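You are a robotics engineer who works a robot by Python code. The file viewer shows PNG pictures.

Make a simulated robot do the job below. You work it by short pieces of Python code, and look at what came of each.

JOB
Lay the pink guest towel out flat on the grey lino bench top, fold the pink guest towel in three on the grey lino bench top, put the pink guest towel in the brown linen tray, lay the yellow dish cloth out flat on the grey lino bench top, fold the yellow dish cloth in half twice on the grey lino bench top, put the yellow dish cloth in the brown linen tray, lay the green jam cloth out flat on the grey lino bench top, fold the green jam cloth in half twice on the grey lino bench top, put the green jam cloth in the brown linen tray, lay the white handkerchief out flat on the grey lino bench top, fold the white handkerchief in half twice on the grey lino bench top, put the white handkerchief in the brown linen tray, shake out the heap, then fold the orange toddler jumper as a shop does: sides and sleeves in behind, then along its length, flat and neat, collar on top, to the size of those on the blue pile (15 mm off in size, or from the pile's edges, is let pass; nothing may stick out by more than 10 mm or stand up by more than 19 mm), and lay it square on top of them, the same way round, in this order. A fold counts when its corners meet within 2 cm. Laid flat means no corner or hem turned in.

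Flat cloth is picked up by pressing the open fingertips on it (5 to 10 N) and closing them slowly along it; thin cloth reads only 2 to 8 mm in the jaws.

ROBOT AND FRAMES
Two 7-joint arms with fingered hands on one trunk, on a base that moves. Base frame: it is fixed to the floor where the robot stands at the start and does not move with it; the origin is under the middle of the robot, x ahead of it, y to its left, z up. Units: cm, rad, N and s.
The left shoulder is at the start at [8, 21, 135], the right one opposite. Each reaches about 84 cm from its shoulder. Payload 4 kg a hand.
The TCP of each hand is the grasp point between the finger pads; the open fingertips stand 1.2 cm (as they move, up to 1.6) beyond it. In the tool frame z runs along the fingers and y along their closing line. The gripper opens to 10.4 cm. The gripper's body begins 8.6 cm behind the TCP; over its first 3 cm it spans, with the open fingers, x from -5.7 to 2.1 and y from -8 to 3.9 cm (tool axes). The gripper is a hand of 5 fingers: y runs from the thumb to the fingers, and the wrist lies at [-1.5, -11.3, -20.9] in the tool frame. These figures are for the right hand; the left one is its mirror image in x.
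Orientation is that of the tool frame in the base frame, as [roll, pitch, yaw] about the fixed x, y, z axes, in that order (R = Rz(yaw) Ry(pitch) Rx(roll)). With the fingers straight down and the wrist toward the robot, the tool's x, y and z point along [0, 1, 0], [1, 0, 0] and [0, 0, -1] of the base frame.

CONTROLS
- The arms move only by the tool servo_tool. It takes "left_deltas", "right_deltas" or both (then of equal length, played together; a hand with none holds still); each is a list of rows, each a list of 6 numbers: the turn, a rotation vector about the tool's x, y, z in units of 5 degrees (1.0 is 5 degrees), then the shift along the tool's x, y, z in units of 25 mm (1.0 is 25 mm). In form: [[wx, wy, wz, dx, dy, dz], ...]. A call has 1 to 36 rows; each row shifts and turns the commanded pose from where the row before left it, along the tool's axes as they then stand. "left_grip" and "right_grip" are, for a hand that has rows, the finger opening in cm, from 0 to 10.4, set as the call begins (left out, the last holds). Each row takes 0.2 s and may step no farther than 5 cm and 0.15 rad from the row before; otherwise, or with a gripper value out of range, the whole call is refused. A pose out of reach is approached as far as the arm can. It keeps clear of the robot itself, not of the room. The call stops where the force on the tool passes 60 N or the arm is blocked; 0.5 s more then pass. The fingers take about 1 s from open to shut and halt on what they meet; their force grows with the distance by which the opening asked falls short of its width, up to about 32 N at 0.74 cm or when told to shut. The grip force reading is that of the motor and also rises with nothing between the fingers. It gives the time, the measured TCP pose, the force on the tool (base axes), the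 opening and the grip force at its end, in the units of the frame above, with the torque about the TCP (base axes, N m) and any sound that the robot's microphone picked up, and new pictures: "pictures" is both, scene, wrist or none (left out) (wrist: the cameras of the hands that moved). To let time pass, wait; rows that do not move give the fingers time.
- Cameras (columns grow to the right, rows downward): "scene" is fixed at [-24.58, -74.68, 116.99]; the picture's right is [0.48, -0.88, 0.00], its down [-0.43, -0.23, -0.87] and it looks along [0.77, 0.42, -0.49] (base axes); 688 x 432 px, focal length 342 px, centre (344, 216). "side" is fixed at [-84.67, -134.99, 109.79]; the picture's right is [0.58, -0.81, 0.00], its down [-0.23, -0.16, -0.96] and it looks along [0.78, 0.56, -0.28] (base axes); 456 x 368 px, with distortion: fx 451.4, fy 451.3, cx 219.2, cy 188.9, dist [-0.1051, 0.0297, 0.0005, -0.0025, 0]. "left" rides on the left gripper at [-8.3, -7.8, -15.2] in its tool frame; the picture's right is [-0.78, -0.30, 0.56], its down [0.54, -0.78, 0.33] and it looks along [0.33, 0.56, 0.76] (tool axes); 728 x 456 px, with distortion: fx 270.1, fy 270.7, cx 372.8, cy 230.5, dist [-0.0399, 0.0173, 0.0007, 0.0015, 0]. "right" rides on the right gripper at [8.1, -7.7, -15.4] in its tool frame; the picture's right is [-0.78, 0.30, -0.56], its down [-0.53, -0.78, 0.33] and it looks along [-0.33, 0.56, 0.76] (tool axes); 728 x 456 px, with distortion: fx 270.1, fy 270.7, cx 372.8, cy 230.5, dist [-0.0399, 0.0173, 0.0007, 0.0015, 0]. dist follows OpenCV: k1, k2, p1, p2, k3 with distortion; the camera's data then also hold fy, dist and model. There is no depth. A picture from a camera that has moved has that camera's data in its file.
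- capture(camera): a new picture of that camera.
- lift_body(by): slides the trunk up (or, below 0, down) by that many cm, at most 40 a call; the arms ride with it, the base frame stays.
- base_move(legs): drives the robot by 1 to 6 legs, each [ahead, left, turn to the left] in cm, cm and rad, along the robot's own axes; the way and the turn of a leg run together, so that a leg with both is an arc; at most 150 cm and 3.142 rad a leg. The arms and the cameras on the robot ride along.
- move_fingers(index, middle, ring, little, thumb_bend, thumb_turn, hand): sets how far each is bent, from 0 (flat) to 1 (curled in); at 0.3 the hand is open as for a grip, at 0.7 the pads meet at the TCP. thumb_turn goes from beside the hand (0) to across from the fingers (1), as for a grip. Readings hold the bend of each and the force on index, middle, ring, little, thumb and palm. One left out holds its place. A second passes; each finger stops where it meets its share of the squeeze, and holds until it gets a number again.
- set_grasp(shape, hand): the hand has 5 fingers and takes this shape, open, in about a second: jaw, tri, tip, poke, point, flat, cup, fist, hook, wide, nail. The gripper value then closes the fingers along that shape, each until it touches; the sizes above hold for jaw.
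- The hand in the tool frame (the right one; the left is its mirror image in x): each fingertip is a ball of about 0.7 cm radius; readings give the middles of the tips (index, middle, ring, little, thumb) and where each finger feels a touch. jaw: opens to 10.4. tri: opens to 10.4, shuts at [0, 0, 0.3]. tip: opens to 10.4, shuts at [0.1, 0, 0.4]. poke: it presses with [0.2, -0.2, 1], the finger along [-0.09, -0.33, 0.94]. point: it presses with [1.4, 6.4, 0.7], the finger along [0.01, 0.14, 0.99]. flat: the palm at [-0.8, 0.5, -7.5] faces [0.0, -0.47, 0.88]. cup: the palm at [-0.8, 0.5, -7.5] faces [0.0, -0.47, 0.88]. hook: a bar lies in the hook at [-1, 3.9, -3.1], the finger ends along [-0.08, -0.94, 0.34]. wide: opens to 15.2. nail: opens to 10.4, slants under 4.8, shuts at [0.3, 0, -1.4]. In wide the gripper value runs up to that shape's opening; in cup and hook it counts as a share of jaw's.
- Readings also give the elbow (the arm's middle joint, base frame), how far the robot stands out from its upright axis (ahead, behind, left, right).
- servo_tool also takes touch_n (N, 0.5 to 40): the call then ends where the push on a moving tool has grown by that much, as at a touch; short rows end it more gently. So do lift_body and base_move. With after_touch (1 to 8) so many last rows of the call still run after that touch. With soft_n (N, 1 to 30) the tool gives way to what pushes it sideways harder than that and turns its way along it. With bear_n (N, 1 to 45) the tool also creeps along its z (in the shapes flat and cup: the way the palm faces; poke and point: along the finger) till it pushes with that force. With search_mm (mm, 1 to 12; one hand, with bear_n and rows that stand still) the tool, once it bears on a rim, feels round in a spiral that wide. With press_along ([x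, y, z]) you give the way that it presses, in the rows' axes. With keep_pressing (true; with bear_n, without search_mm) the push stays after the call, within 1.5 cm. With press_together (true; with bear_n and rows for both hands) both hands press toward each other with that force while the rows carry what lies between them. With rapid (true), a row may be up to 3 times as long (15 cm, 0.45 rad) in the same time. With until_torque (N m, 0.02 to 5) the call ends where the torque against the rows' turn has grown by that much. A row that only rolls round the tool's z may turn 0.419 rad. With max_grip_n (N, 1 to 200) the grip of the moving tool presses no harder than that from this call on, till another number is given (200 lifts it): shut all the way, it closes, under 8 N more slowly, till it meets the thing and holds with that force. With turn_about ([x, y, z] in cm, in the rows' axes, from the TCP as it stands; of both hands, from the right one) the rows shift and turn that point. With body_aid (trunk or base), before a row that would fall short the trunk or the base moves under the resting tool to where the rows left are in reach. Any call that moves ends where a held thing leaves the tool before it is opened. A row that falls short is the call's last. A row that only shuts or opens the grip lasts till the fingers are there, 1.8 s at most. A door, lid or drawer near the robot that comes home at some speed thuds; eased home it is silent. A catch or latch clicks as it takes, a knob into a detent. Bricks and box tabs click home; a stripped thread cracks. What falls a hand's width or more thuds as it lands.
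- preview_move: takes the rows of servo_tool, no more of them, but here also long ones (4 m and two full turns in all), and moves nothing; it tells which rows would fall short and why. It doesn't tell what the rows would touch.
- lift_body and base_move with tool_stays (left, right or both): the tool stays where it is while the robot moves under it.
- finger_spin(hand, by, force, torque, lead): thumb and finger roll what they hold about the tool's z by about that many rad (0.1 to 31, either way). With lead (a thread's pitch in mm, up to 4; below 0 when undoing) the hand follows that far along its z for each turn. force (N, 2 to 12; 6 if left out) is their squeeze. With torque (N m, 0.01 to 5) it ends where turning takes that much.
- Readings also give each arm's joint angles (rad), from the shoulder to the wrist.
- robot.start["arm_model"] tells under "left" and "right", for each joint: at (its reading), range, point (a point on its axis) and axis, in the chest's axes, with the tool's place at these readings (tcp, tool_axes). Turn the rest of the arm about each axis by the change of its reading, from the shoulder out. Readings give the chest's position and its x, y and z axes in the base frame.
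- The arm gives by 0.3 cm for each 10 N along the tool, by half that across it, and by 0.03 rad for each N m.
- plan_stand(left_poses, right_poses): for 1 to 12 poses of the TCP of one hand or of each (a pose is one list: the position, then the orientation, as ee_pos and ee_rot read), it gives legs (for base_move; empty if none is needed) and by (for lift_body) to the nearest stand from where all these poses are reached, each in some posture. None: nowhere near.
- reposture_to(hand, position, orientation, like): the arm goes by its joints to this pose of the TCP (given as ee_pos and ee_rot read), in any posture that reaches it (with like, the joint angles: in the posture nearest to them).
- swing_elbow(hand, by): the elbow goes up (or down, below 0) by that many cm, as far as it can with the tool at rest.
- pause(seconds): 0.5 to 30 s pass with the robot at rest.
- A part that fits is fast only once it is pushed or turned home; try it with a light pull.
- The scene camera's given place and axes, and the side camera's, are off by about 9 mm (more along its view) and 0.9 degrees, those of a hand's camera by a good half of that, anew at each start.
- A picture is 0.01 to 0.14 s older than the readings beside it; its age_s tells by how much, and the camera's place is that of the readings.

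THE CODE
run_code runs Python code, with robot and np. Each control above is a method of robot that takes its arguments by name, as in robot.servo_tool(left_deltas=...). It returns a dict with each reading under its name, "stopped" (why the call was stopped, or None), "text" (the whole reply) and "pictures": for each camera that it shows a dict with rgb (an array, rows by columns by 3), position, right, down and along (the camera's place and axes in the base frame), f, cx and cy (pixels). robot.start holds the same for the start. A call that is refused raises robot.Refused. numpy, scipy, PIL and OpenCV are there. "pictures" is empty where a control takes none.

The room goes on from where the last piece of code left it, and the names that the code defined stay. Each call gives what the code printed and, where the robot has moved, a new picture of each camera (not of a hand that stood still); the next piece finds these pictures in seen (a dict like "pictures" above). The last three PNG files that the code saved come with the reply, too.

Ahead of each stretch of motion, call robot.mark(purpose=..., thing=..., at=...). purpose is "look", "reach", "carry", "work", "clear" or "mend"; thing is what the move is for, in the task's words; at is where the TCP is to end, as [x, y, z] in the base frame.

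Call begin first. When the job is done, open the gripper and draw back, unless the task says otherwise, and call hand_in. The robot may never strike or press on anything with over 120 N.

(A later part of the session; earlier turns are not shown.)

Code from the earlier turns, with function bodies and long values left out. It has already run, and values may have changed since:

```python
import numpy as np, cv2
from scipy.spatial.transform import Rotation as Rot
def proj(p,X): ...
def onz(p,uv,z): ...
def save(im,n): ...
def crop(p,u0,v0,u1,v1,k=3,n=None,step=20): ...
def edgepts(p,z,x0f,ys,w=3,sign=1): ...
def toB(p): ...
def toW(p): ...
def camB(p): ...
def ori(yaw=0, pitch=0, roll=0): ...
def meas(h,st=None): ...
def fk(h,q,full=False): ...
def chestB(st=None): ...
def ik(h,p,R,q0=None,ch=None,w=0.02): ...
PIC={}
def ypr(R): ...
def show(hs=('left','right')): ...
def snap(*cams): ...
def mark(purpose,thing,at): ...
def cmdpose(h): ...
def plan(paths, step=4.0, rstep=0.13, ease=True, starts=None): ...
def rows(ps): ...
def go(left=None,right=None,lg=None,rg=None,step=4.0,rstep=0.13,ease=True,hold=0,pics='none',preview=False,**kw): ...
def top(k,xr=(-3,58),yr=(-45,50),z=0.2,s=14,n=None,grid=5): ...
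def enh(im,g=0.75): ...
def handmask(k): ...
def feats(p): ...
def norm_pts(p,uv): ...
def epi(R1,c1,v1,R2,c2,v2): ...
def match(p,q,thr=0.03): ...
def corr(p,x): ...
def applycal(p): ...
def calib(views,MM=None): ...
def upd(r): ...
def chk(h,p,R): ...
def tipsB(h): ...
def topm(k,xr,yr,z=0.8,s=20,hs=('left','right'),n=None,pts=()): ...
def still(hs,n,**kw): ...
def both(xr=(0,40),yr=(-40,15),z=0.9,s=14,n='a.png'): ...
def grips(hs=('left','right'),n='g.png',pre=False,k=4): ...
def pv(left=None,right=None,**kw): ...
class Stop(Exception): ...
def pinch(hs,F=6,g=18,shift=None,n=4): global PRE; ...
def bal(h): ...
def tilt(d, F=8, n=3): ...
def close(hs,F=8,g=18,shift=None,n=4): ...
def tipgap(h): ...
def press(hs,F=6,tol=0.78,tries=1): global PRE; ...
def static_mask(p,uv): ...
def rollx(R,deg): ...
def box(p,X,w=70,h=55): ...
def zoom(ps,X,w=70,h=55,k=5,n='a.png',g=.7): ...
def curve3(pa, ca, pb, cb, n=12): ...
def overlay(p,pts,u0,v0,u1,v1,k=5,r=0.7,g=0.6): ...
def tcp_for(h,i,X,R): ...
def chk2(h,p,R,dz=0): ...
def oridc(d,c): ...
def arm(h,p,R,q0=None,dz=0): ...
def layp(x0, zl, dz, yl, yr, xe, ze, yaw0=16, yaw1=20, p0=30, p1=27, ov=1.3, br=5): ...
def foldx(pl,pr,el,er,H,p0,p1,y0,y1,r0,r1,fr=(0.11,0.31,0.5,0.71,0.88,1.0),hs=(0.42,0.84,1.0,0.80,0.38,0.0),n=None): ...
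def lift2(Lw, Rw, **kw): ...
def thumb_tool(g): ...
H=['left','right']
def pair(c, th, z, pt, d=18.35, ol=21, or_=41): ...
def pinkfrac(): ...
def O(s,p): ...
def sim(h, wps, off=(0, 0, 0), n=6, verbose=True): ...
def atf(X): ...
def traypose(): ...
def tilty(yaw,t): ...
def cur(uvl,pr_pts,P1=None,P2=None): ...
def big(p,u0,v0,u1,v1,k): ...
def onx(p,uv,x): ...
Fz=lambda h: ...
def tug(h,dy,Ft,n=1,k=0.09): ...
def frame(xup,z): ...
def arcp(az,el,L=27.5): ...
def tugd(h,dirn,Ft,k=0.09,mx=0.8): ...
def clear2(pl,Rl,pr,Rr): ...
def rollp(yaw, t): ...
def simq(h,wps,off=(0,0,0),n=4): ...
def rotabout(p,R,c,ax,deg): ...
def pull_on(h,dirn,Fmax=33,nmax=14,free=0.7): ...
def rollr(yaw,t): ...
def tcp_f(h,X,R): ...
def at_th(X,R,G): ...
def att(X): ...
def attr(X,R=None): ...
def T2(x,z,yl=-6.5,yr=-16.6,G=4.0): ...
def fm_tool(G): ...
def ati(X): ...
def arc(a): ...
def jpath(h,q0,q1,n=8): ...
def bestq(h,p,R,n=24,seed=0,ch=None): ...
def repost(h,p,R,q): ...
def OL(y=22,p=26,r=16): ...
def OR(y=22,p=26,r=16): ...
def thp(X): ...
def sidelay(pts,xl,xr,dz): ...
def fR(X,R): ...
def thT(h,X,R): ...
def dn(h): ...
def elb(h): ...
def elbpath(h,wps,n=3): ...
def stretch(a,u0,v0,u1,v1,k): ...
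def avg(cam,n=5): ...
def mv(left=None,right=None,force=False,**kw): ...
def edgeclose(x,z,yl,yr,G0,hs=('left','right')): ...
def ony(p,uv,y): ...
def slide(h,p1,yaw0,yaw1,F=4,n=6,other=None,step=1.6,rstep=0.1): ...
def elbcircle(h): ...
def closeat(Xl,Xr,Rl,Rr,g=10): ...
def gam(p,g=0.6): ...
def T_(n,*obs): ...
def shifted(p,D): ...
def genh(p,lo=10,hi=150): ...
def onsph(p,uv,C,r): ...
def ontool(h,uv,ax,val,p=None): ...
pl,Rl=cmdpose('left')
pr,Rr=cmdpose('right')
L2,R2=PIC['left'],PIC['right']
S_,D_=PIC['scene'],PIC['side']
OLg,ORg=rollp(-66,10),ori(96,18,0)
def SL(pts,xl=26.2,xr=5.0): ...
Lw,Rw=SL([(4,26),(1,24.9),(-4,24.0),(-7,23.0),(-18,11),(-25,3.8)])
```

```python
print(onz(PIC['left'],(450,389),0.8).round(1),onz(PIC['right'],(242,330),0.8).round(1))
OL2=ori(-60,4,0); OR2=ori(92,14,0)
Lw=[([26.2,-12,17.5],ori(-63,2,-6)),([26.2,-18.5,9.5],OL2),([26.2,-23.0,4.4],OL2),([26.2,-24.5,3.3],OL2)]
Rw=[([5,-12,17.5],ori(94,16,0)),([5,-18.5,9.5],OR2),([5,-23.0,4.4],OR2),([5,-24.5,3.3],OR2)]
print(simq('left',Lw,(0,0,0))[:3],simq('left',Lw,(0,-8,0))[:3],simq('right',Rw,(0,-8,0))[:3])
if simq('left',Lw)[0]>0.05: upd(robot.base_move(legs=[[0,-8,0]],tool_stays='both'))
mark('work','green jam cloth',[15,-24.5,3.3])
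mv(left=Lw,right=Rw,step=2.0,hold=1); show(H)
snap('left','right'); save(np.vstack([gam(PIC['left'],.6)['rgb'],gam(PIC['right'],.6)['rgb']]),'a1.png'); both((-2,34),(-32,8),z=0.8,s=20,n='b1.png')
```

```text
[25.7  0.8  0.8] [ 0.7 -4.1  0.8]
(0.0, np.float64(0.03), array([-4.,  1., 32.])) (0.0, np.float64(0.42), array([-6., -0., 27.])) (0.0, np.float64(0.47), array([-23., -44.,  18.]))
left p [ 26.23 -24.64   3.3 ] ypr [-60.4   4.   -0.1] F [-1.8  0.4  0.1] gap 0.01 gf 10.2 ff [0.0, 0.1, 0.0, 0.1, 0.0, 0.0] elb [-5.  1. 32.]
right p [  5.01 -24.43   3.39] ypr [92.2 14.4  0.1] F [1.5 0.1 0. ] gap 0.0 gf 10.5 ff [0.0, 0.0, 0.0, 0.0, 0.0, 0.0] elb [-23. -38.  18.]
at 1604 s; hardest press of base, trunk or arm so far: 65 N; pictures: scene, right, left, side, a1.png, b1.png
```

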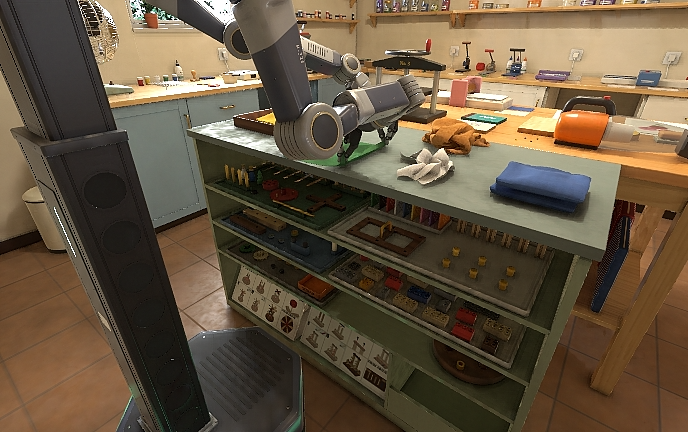

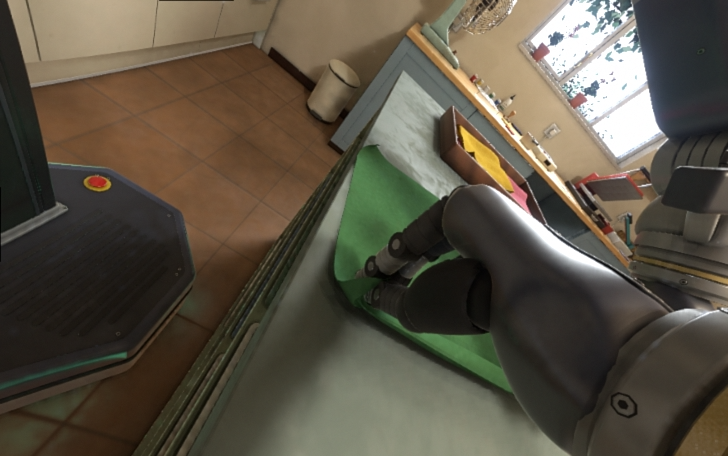

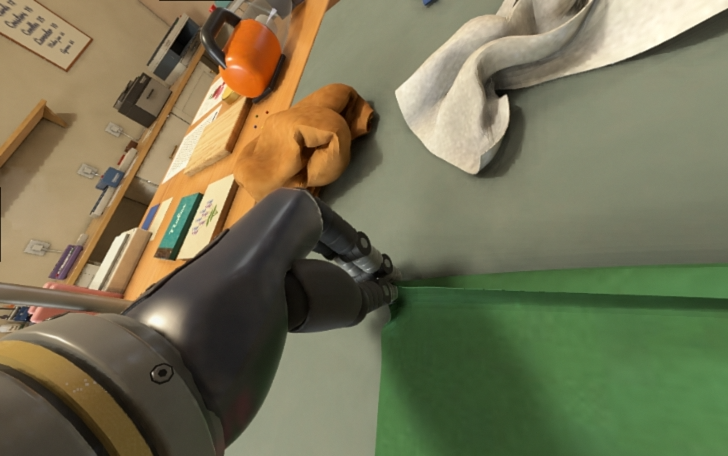

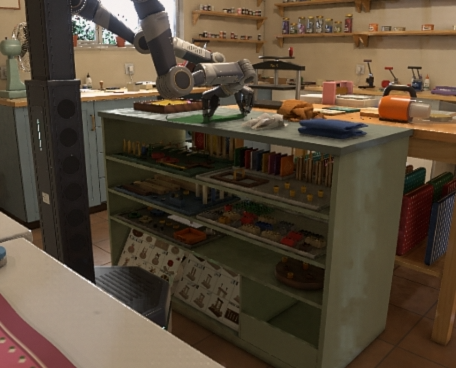

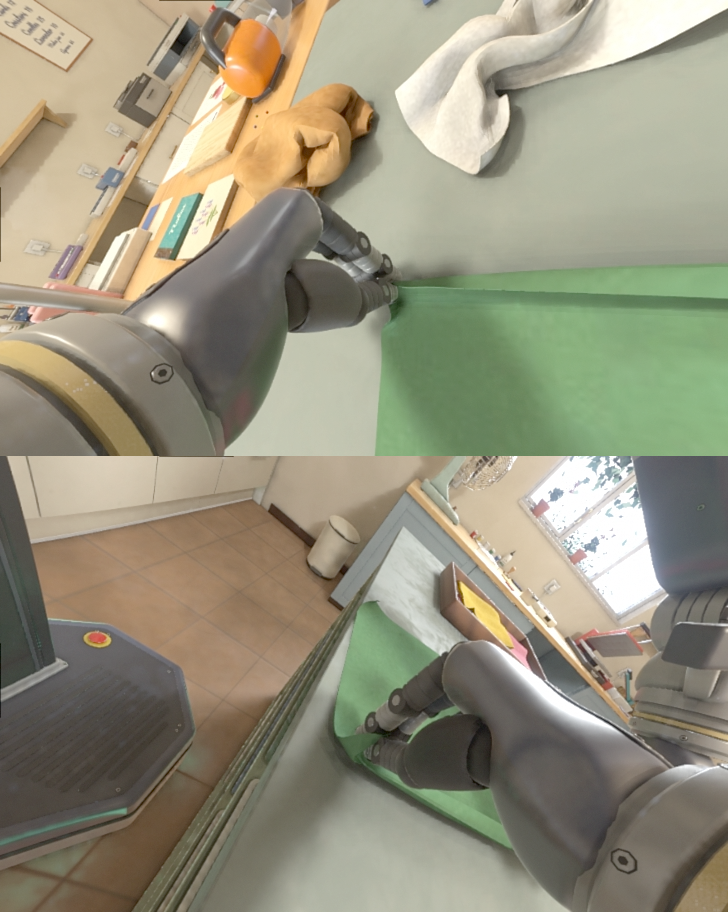

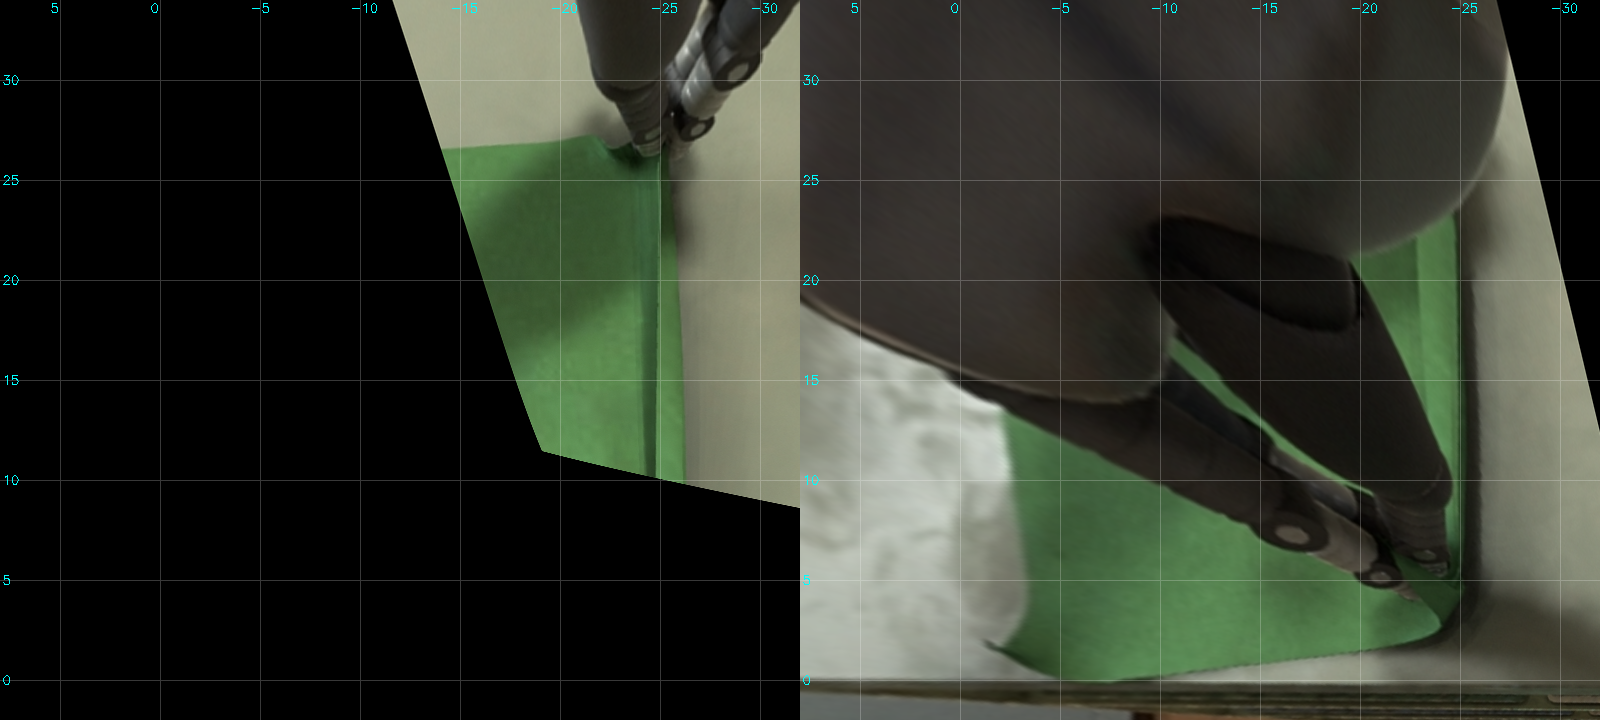

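```python
OL3=ori(-60,-20,0); OR3=ori(92,34,0)
Lw=[([26.6,-24.5,6.5],ori(-60,-10,0)),([26.9,-26.0,5.3],OL3),([27,-27.3,3.7],OL3)]
Rw=[([6.0,-24.5,6.5],ori(92,26,0)),([6.4,-26.0,5.3],OR3),([6.5,-27.3,3.7],OR3)]
print(simq('left',Lw)[:3],simq('left',Lw,(3,-6,0))[:3])
if simq('left',Lw)[0]>0.05: upd(robot.base_move(legs=[[3,-6,0]],tool_stays='both'))
mv(left=Lw,right=Rw,step=1.2,hold=1); show(H)
snap('left','right'); save(np.vstack([gam(PIC['left'],.6)['rgb'],gam(PIC['right'],.6)['rgb']]),'a1.png')
```

```text
(6.6, np.float64(0.0), array([-4., -3., 35.])) (2.2, np.float64(0.0), array([-1., -7., 35.]))
PREVIEW: left hand would fall short: row 5, 6, 7 (row 5: joint 4 at its end (1 is at the shoulder); short by 0.4 cm and 0.035 rad; the last pose is in reach with the trunk moved by -15.0 cm; with body_aid the robot looks for a place from which the rows are in reach)
Traceback (most recent call last):
  File "code545", line 6, in <module>
    mv(left=Lw,right=Rw,step=1.2,hold=1); show(H)
    ~~^^^^^^^^^^^^^^^^^^^^^^^^^^^^^^^^^^
  File "code452", line 6, in mv
    if not pv(left,right,**kw): raise Stop('out of reach')
                                ^^^^^^^^^^^^^^^^^^^^^^^^^^
Stop: out of reach
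at 1606 s; hardest press of base, trunk or arm so far: 65 N; pictures: scene, side
```

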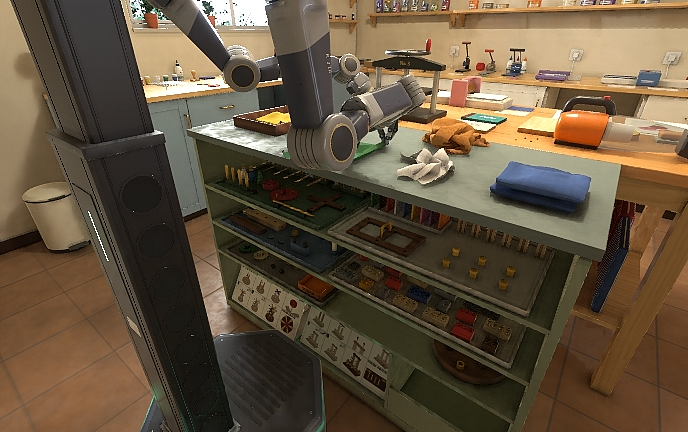

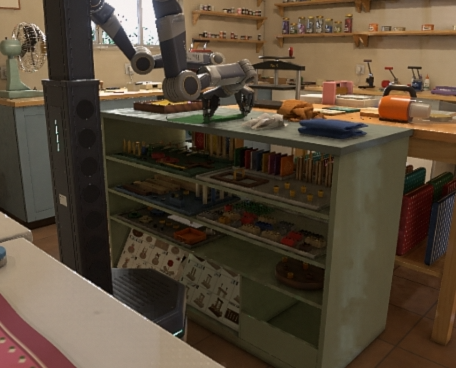

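```python
RX=lambda d: Rot.from_euler('x',d,degrees=True).as_matrix()
OL3=RX(22)@ori(-56,8,0)
Lw=[([26.6,-24.5,6.5],RX(12)@ori(-58,6,0)),([26.9,-26.0,5.3],OL3),([27,-27.3,3.7],OL3)]
print(simq('left',Lw)[:3],clear2(*Lw[-1],*Rw[-1]))
mv(left=Lw,right=Rw,step=1.2,hold=1); show(H)
snap('left','right'); save(np.vstack([gam(PIC['left'],.6)['rgb'],gam(PIC['right'],.6)['rgb']]),'a1.png')
```

```text
(0.0, np.float64(0.43), array([-3., -4., 29.])) (np.float64(2.4832671396218444), 9, 5)
left p [ 26.96 -27.16   3.62] ypr [-55.9 -10.3  12.3] F [ 0.1 -0.3 -0.6] gap 0.01 gf 10.5 ff [0.0, 0.1, 0.0, 0.1, 0.0, 0.1] elb [-3. -3. 29.]
right p [  6.46 -27.28   3.66] ypr [92.1 33.9 -0.2] F [-0.5 -0.4  0.7] gap 0.0 gf 10.5 ff [0.1, 0.0, 0.1, 0.1, 0.0, 0.0] elb [-21. -43.  17.]
at 1609 s; hardest press of base, trunk or arm so far: 65 N; pictures: scene, right, left, side, a1.png
```

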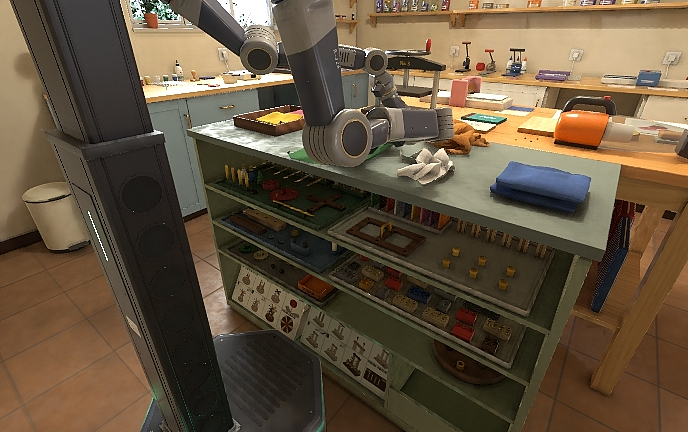

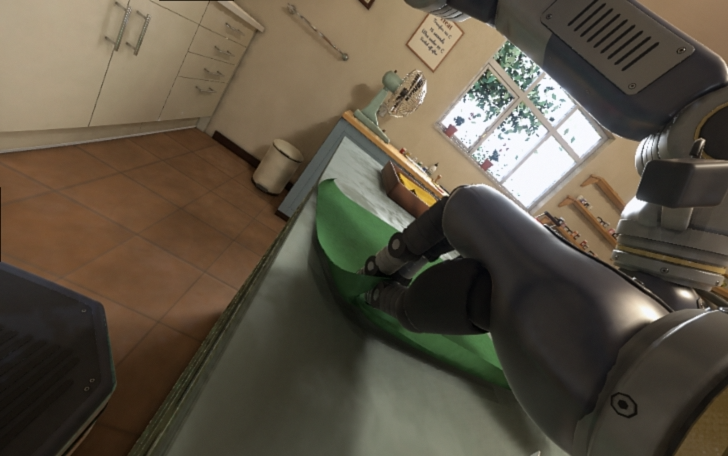

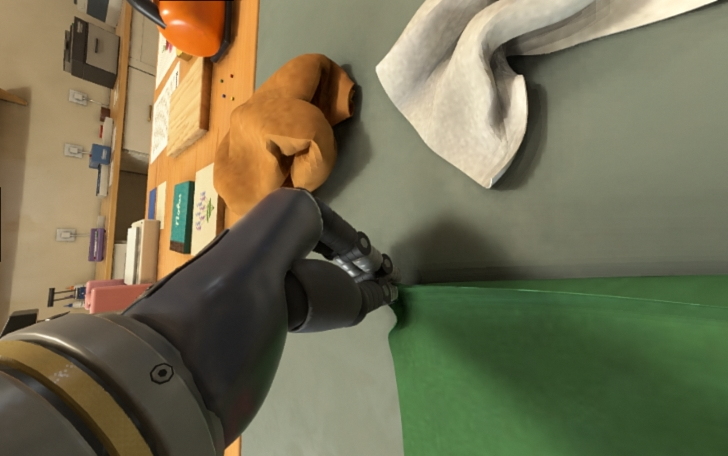

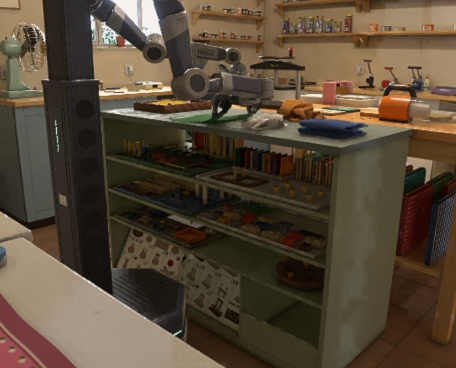

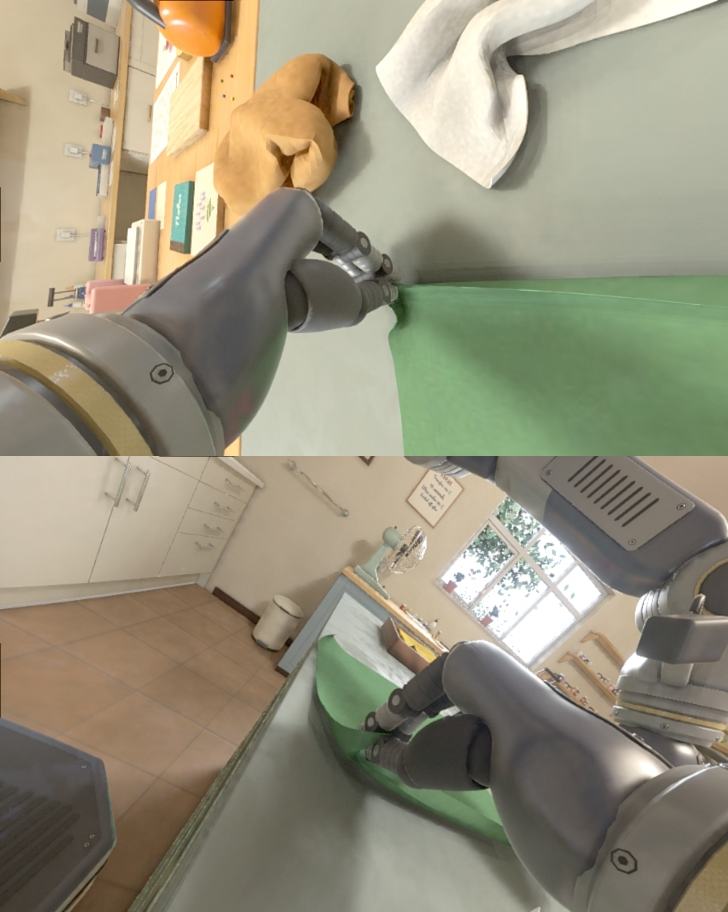

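```python
mv(left=[([27.4,-29.3,3.4],OL3)],right=[([6.2,-29.3,3.5],OR3)],step=0.8)
OL4=RX(4)@ori(-56,4,0); OR4=ori(92,4,0)
mark('clear','green jam cloth',[16,-32,8])
Lw=[([27.9,-30.3,3.1],RX(12)@ori(-56,6,0)),([28.7,-31.6,2.75],OL4)]; Rw=[([6.0,-30.4,3.3],ori(92,16,0)),([5.4,-31.8,2.7],OR4)]
lift2(Lw,Rw,lg=2.0,rg=2.0,step=0.6)
Lw=[([29.6,-33.4,2.75],OL4),([29.8,-33.8,5.5],OL4),([27,-26,14],ori(-50,10,0))]; Rw=[([4.6,-33.6,2.7],OR4),([4.5,-34,5.5],OR4),([8,-30,14],ori(60,15,0))]
print(simq('left',Lw)[:3],clear2(*Lw[-1],*Rw[-1]))
lift2(Lw[:2],Rw[:2],step=1.0,force=True); lift2(Lw[2:],Rw[2:],step=3,hold=4)
snap('left','right'); save(np.vstack([gam(PIC['left'],.6)['rgb'],gam(PIC['right'],.6)['rgb']]),'a1.png'); both((-2,34),(-38,2),z=0.8,s=20,n='b1.png')
```

```text
(1.3, np.float64(0.0), array([-6.,  1., 24.])) (np.float64(4.294287791690391), 9, 5)
PREVIEW: left hand would fall short: row 2, 3 (row 2: joint 4 at its end (1 is at the shoulder); short by 1.1 cm and 0.0 rad; the last pose is in reach with the trunk moved by -5.0 cm; with body_aid the robot looks for a place from which the rows are in reach)
Traceback (most recent call last):
  File "code547", line 8, in <module>
    lift2(Lw[:2],Rw[:2],step=1.0,force=True); lift2(Lw[2:],Rw[2:],step=3,hold=4)
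    ~~~~~^^^^^^^^^^^^^^^^^^^^^^^^^^^^^^^^^^^
  File "code135", line 8, in lift2
    r=mv(left=Lw,right=Rw,**kw)
  File "code452", line 6, in mv
    if not pv(left,right,**kw): raise Stop('out of reach')
                                ^^^^^^^^^^^^^^^^^^^^^^^^^^
Stop: out of reach
at 1612 s; hardest press of base, trunk or arm so far: 65 N; pictures: scene, right, left, side
```

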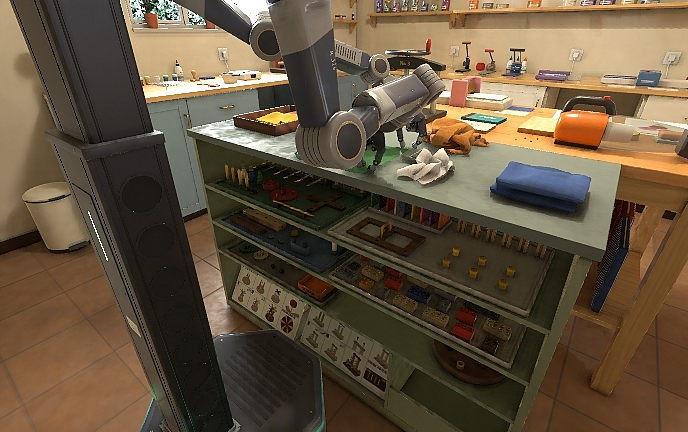

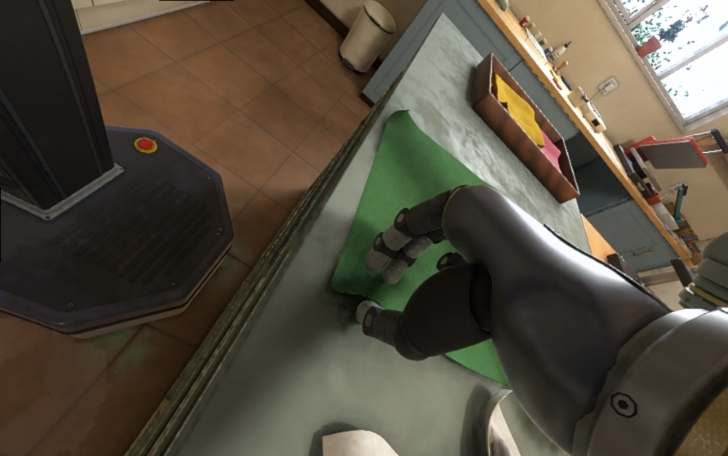

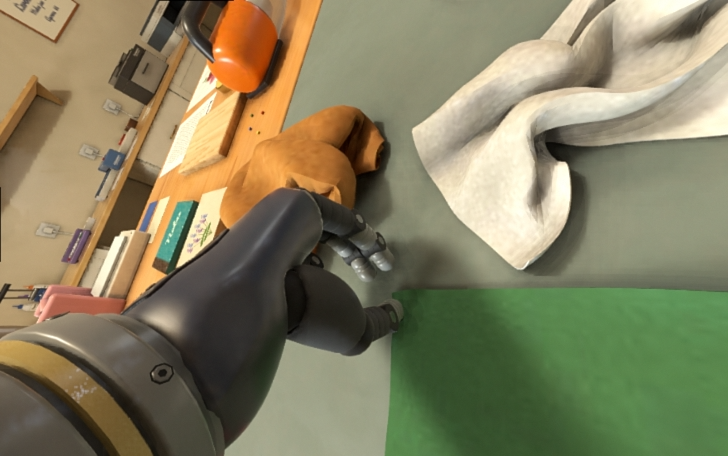

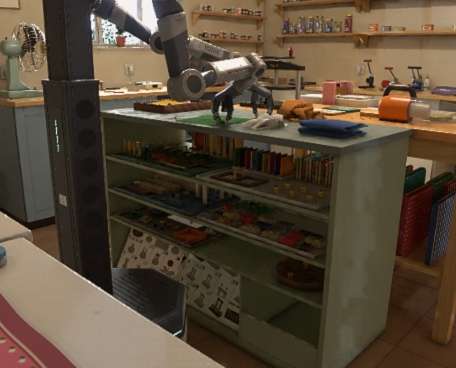

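```python
pl,Rl=cmdpose('left'); pr,Rr=cmdpose('right')
Lw=[(pl+[-0.3,0.3,2.5],Rl),([22,-16,13],ori(-35,8,0)),([16,-6,16],ori(-22,12,-8))]; Rw=[(pr+[0,0,2.5],Rr),([10,-30,12],ori(55,10,0)),([16,-28,16],ori(25,12,8))]
print([round(clear2(*l,*r)[0],1) for l,r in zip(Lw,Rw)])
mv(left=Lw,right=Rw,step=3.5,hold=4)
snap('left','right'); save(np.vstack([gam(PIC['left'],.6)['rgb'],gam(PIC['right'],.6)['rgb']]),'a1.png'); both((-2,34),(-38,2),z=0.8,s=22,n='b1.png')
```

```text
[np.float64(4.6), np.float64(8.6), np.float64(13.5)]
at 1615 s; hardest press of base, trunk or arm so far: 65 N; pictures: scene, right, left, side, a1.png, b1.png
```

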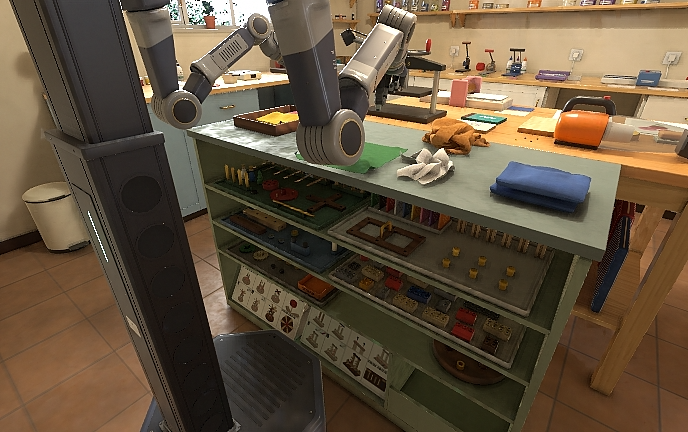

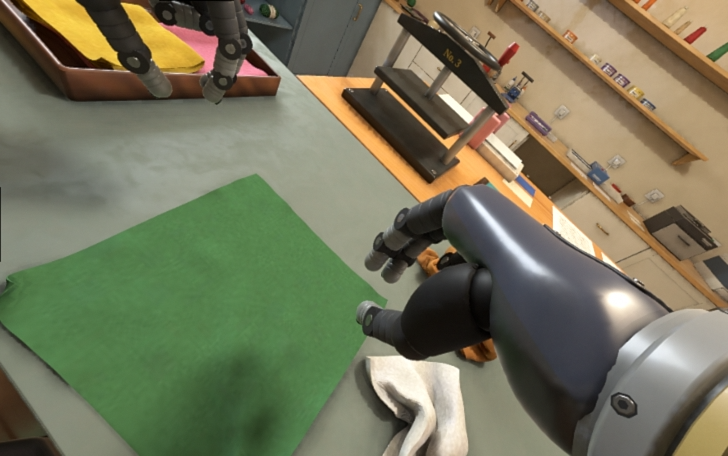

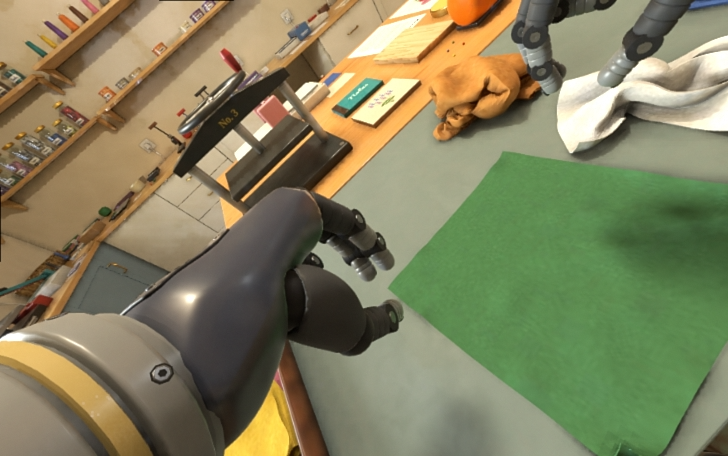

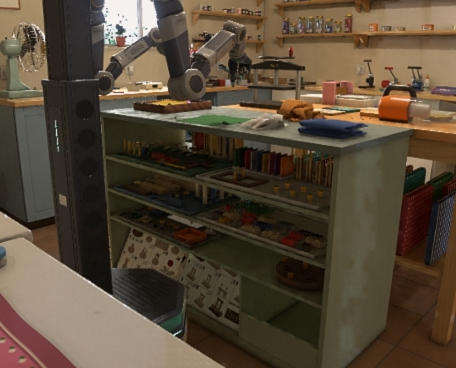

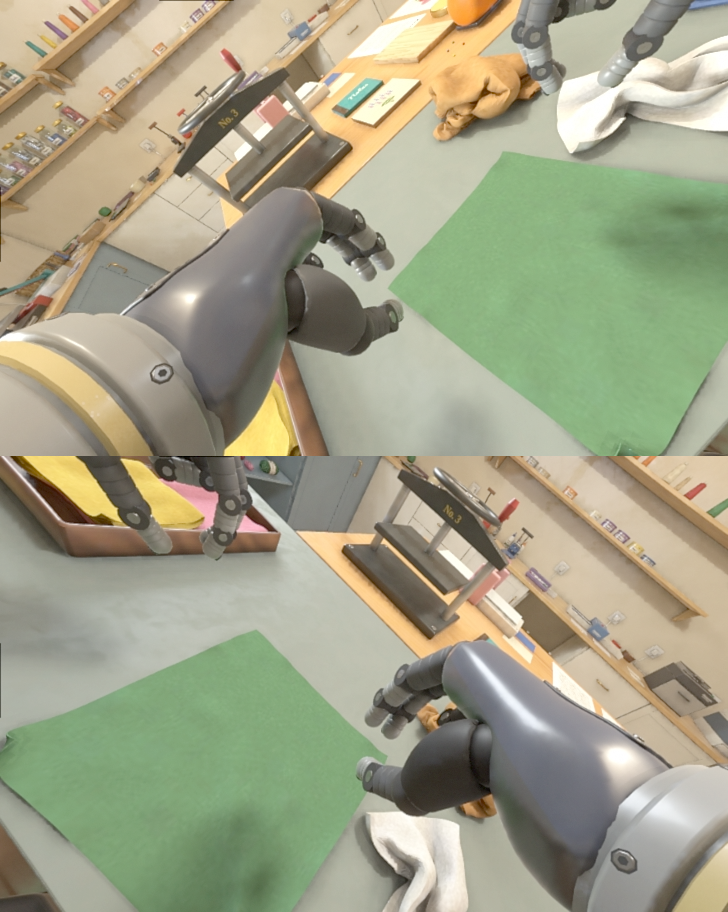

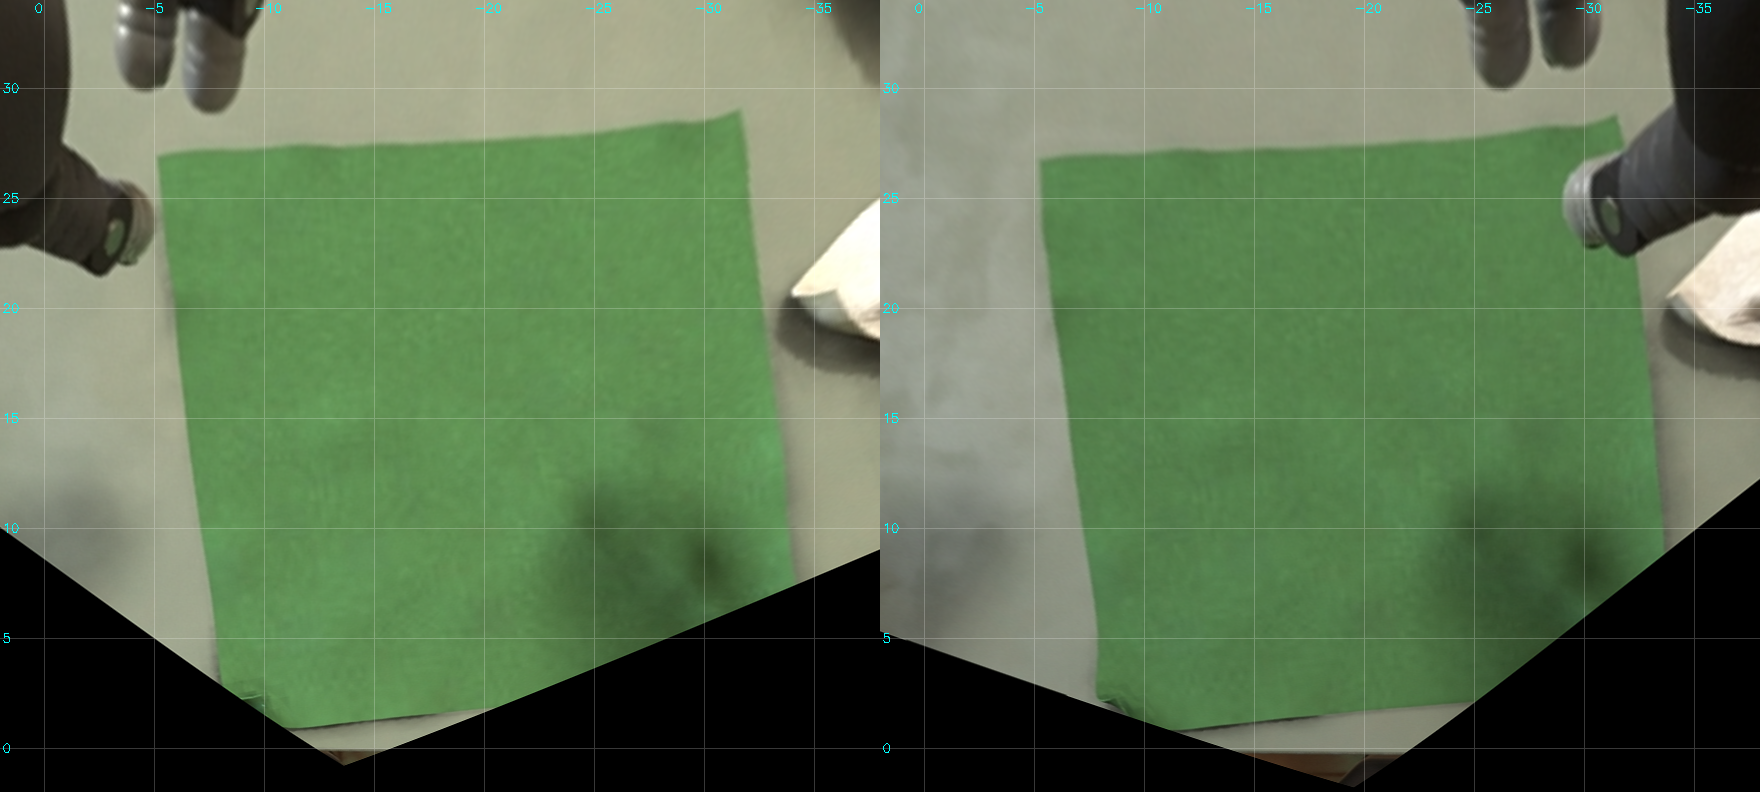

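```python
mark('reach','green jam cloth',[4,-10,8])
r=upd(robot.base_move(legs=[[-8,-1,0]])); print(chestB()[0].round(1))
mv(left=[([5,-6,9],ori(-22,12,-8))],right=[([5,-19,9],ori(25,12,12))],lg=0.3,rg=0.3,step=3,hold=2); show(H)
avg('left',3); avg('right',3); L2,R2=PIC['left'],PIC['right']; ims=[]
for p in (L2,R2):
    u,v=[int(t) for t in proj(p,np.array([2,-9.3,1.5]))]; v=min(v,405); ims.append(crop(gam(p,.6),u-50,v-50,u+50,v+50,9,step=10))
save(np.hstack(ims),'a1.png')
```

```text
[-41.5 -16.3  46.3]
left p [ 4.97 -6.04  9.12] ypr [-22.   12.2  -8. ] F [ 0.1  0.4 -0.6] gap 0.4 gf 0.1 ff [0.0, 0.0, 0.0, 0.0, 0.0, 0.0] elb [-36.   5.  16.]
right p [  4.93 -19.03   9.11] ypr [25.2 12.1 12.1] F [-1.   0.1 -0.1] gap 0.26 gf 0.1 ff [0.0, 0.0, 0.1, 0.1, 0.1, 0.1] elb [-34. -39.  16.]
at 1618 s; hardest press of base, trunk or arm so far: 65 N; pictures: scene, right, left, side, a1.png
```

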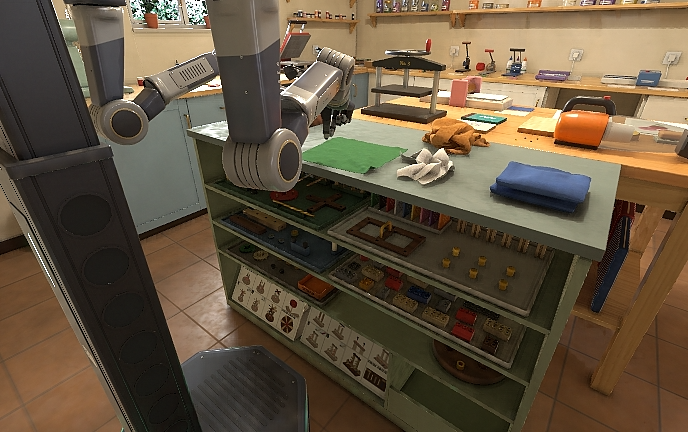

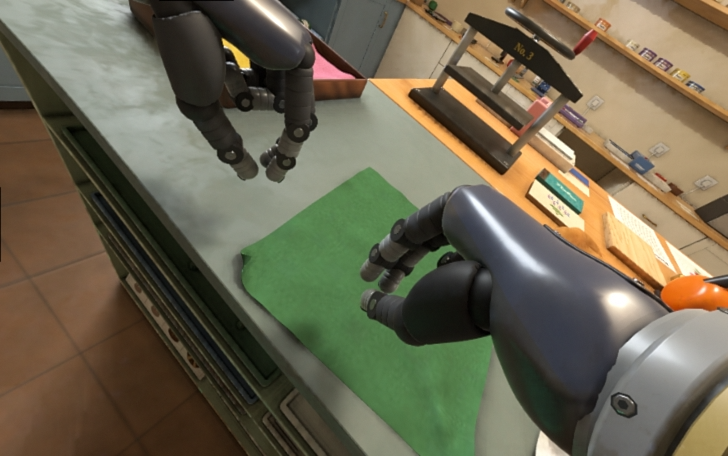

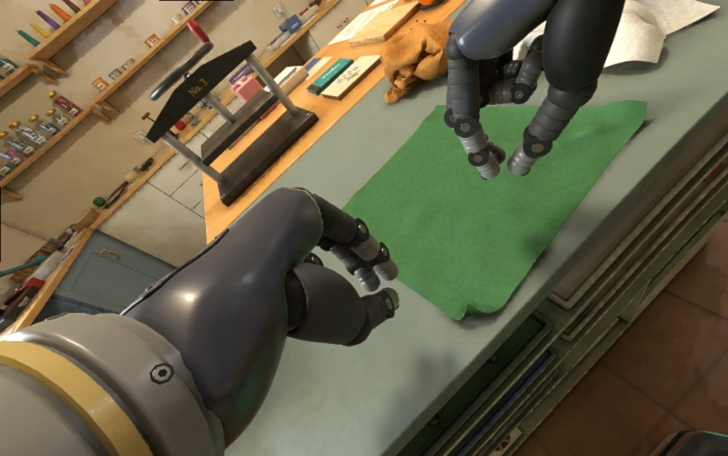

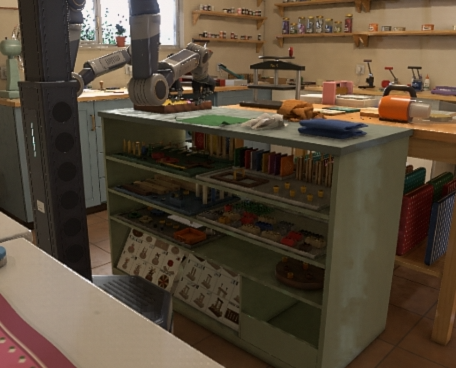

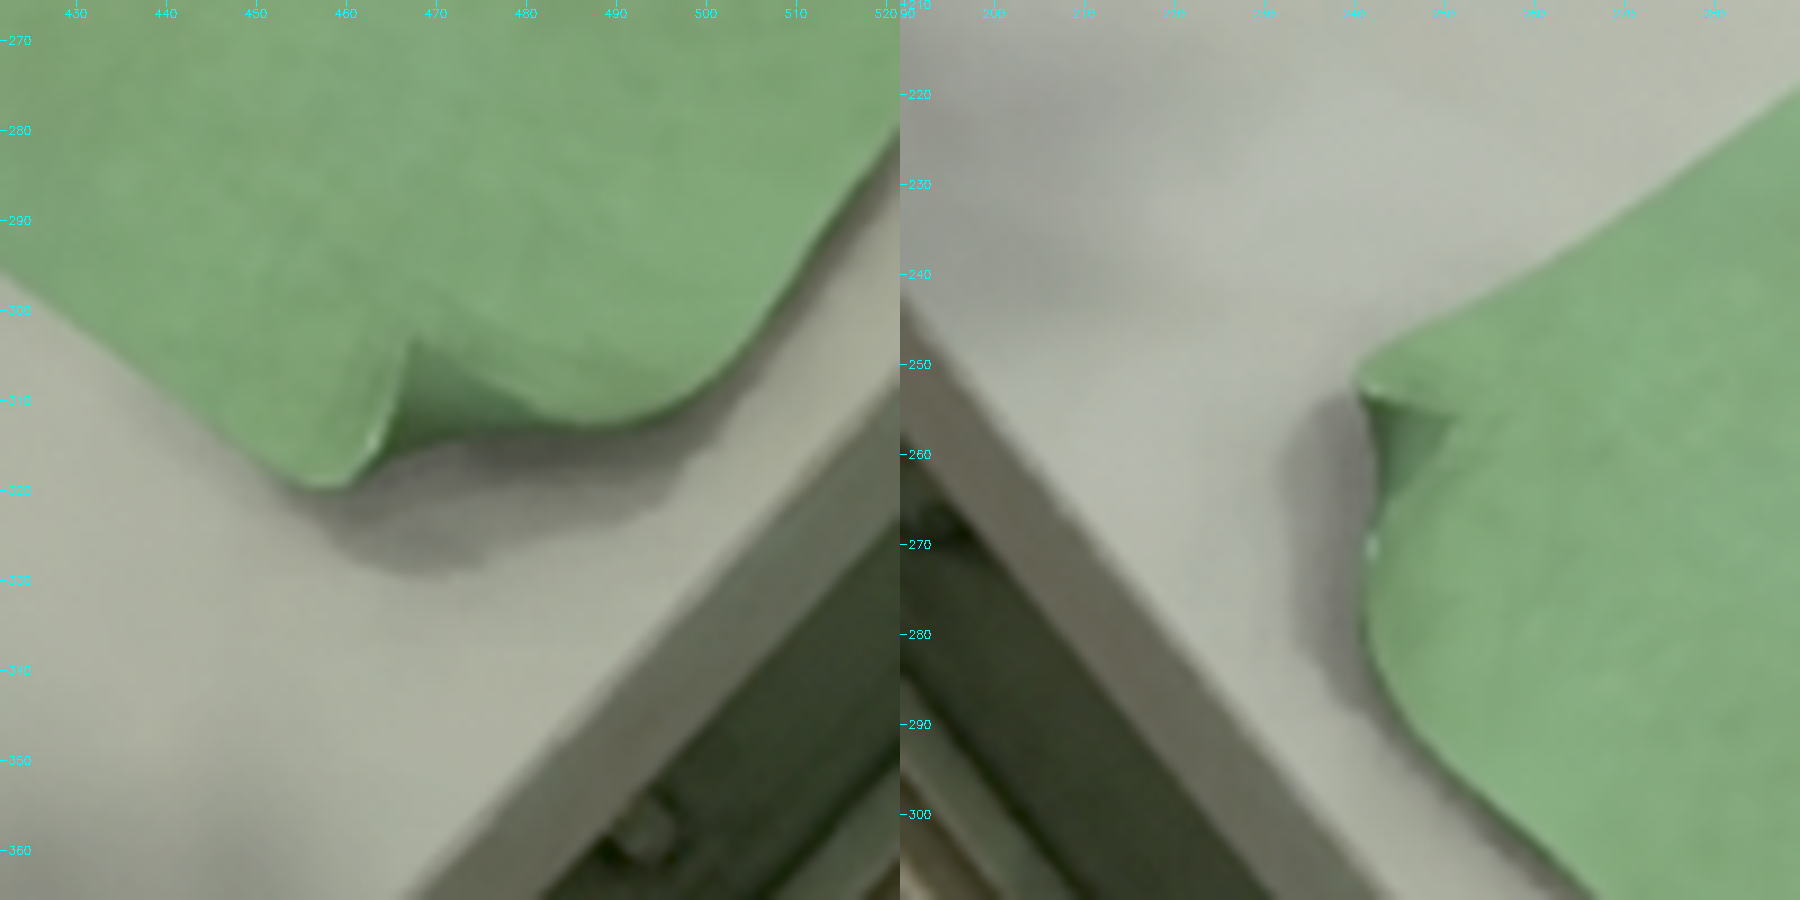

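```python
T_('tip',(L2,(467.5,303)),(R2,(251.5,256)))
Rl=ori(-41,0); Rr=ori(50,0,0)
Lw=[([5.4,-12.0,3.6],Rl)]; Rw=[([14.5,-20.5,3.0],Rr)]
print(clear2(*Lw[-1],*Rw[-1]))
mark('work','green jam cloth',[1.3,-8.8,2.3])
mv(left=[([5.6,-11.5,6],Rl)]+Lw,right=[([13,-20.5,6],Rr)]+Rw,rg=3.0,step=2.5)
still(['right'],4,bear_n=5,keep_pressing=True)
mv(left=[([5.0,-11.8,2.5],Rl),([1.3,-8.9,2.4],Rl)],step=0.8)
still(['left'],12,bear_n=6); show(H)
mv(left=[([1.0,-8.6,4],Rl),([4,-6,9],ori(-22,12,-8))],step=2,hold=5)
avg('left',2); avg('right',2); L2,R2=PIC['left'],PIC['right']; ims=[]
for p in (L2,R2):
    u,v=[int(t) for t in proj(p,np.array([2,-9.3,1.5]))]; v=min(v,405); u=max(u,50); ims.append(crop(gam(p,.6),u-50,v-50,u+50,v+50,9,step=10))
save(np.hstack(ims),'a1.png')
```

```text
tip [ 2.7 -9.8  2.4] [0.03, 0.03]
(np.float64(4.626381437444161), 2, 1)
left p [ 1.44 -9.05  2.22] ypr [-41.2   0.3  -0.1] F [-1.  -0.1  6.4] gap 0.41 gf 0.1 ff [0.0, 0.1, 0.1, 0.1, 0.9, 0.0] elb [-35.   5.  16.]
right p [ 14.55 -20.68   2.11] ypr [50.1  0.2 -0.2] F [-1.3 -0.1  3.5] gap 3.11 gf 0.1 ff [0.1, 0.1, 0.0, 0.1, 0.0, 0.0] elb [-19. -43.  21.]
at 1629 s; hardest press of base, trunk or arm so far: 65 N; pictures: scene, right, left, side, a1.png
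```

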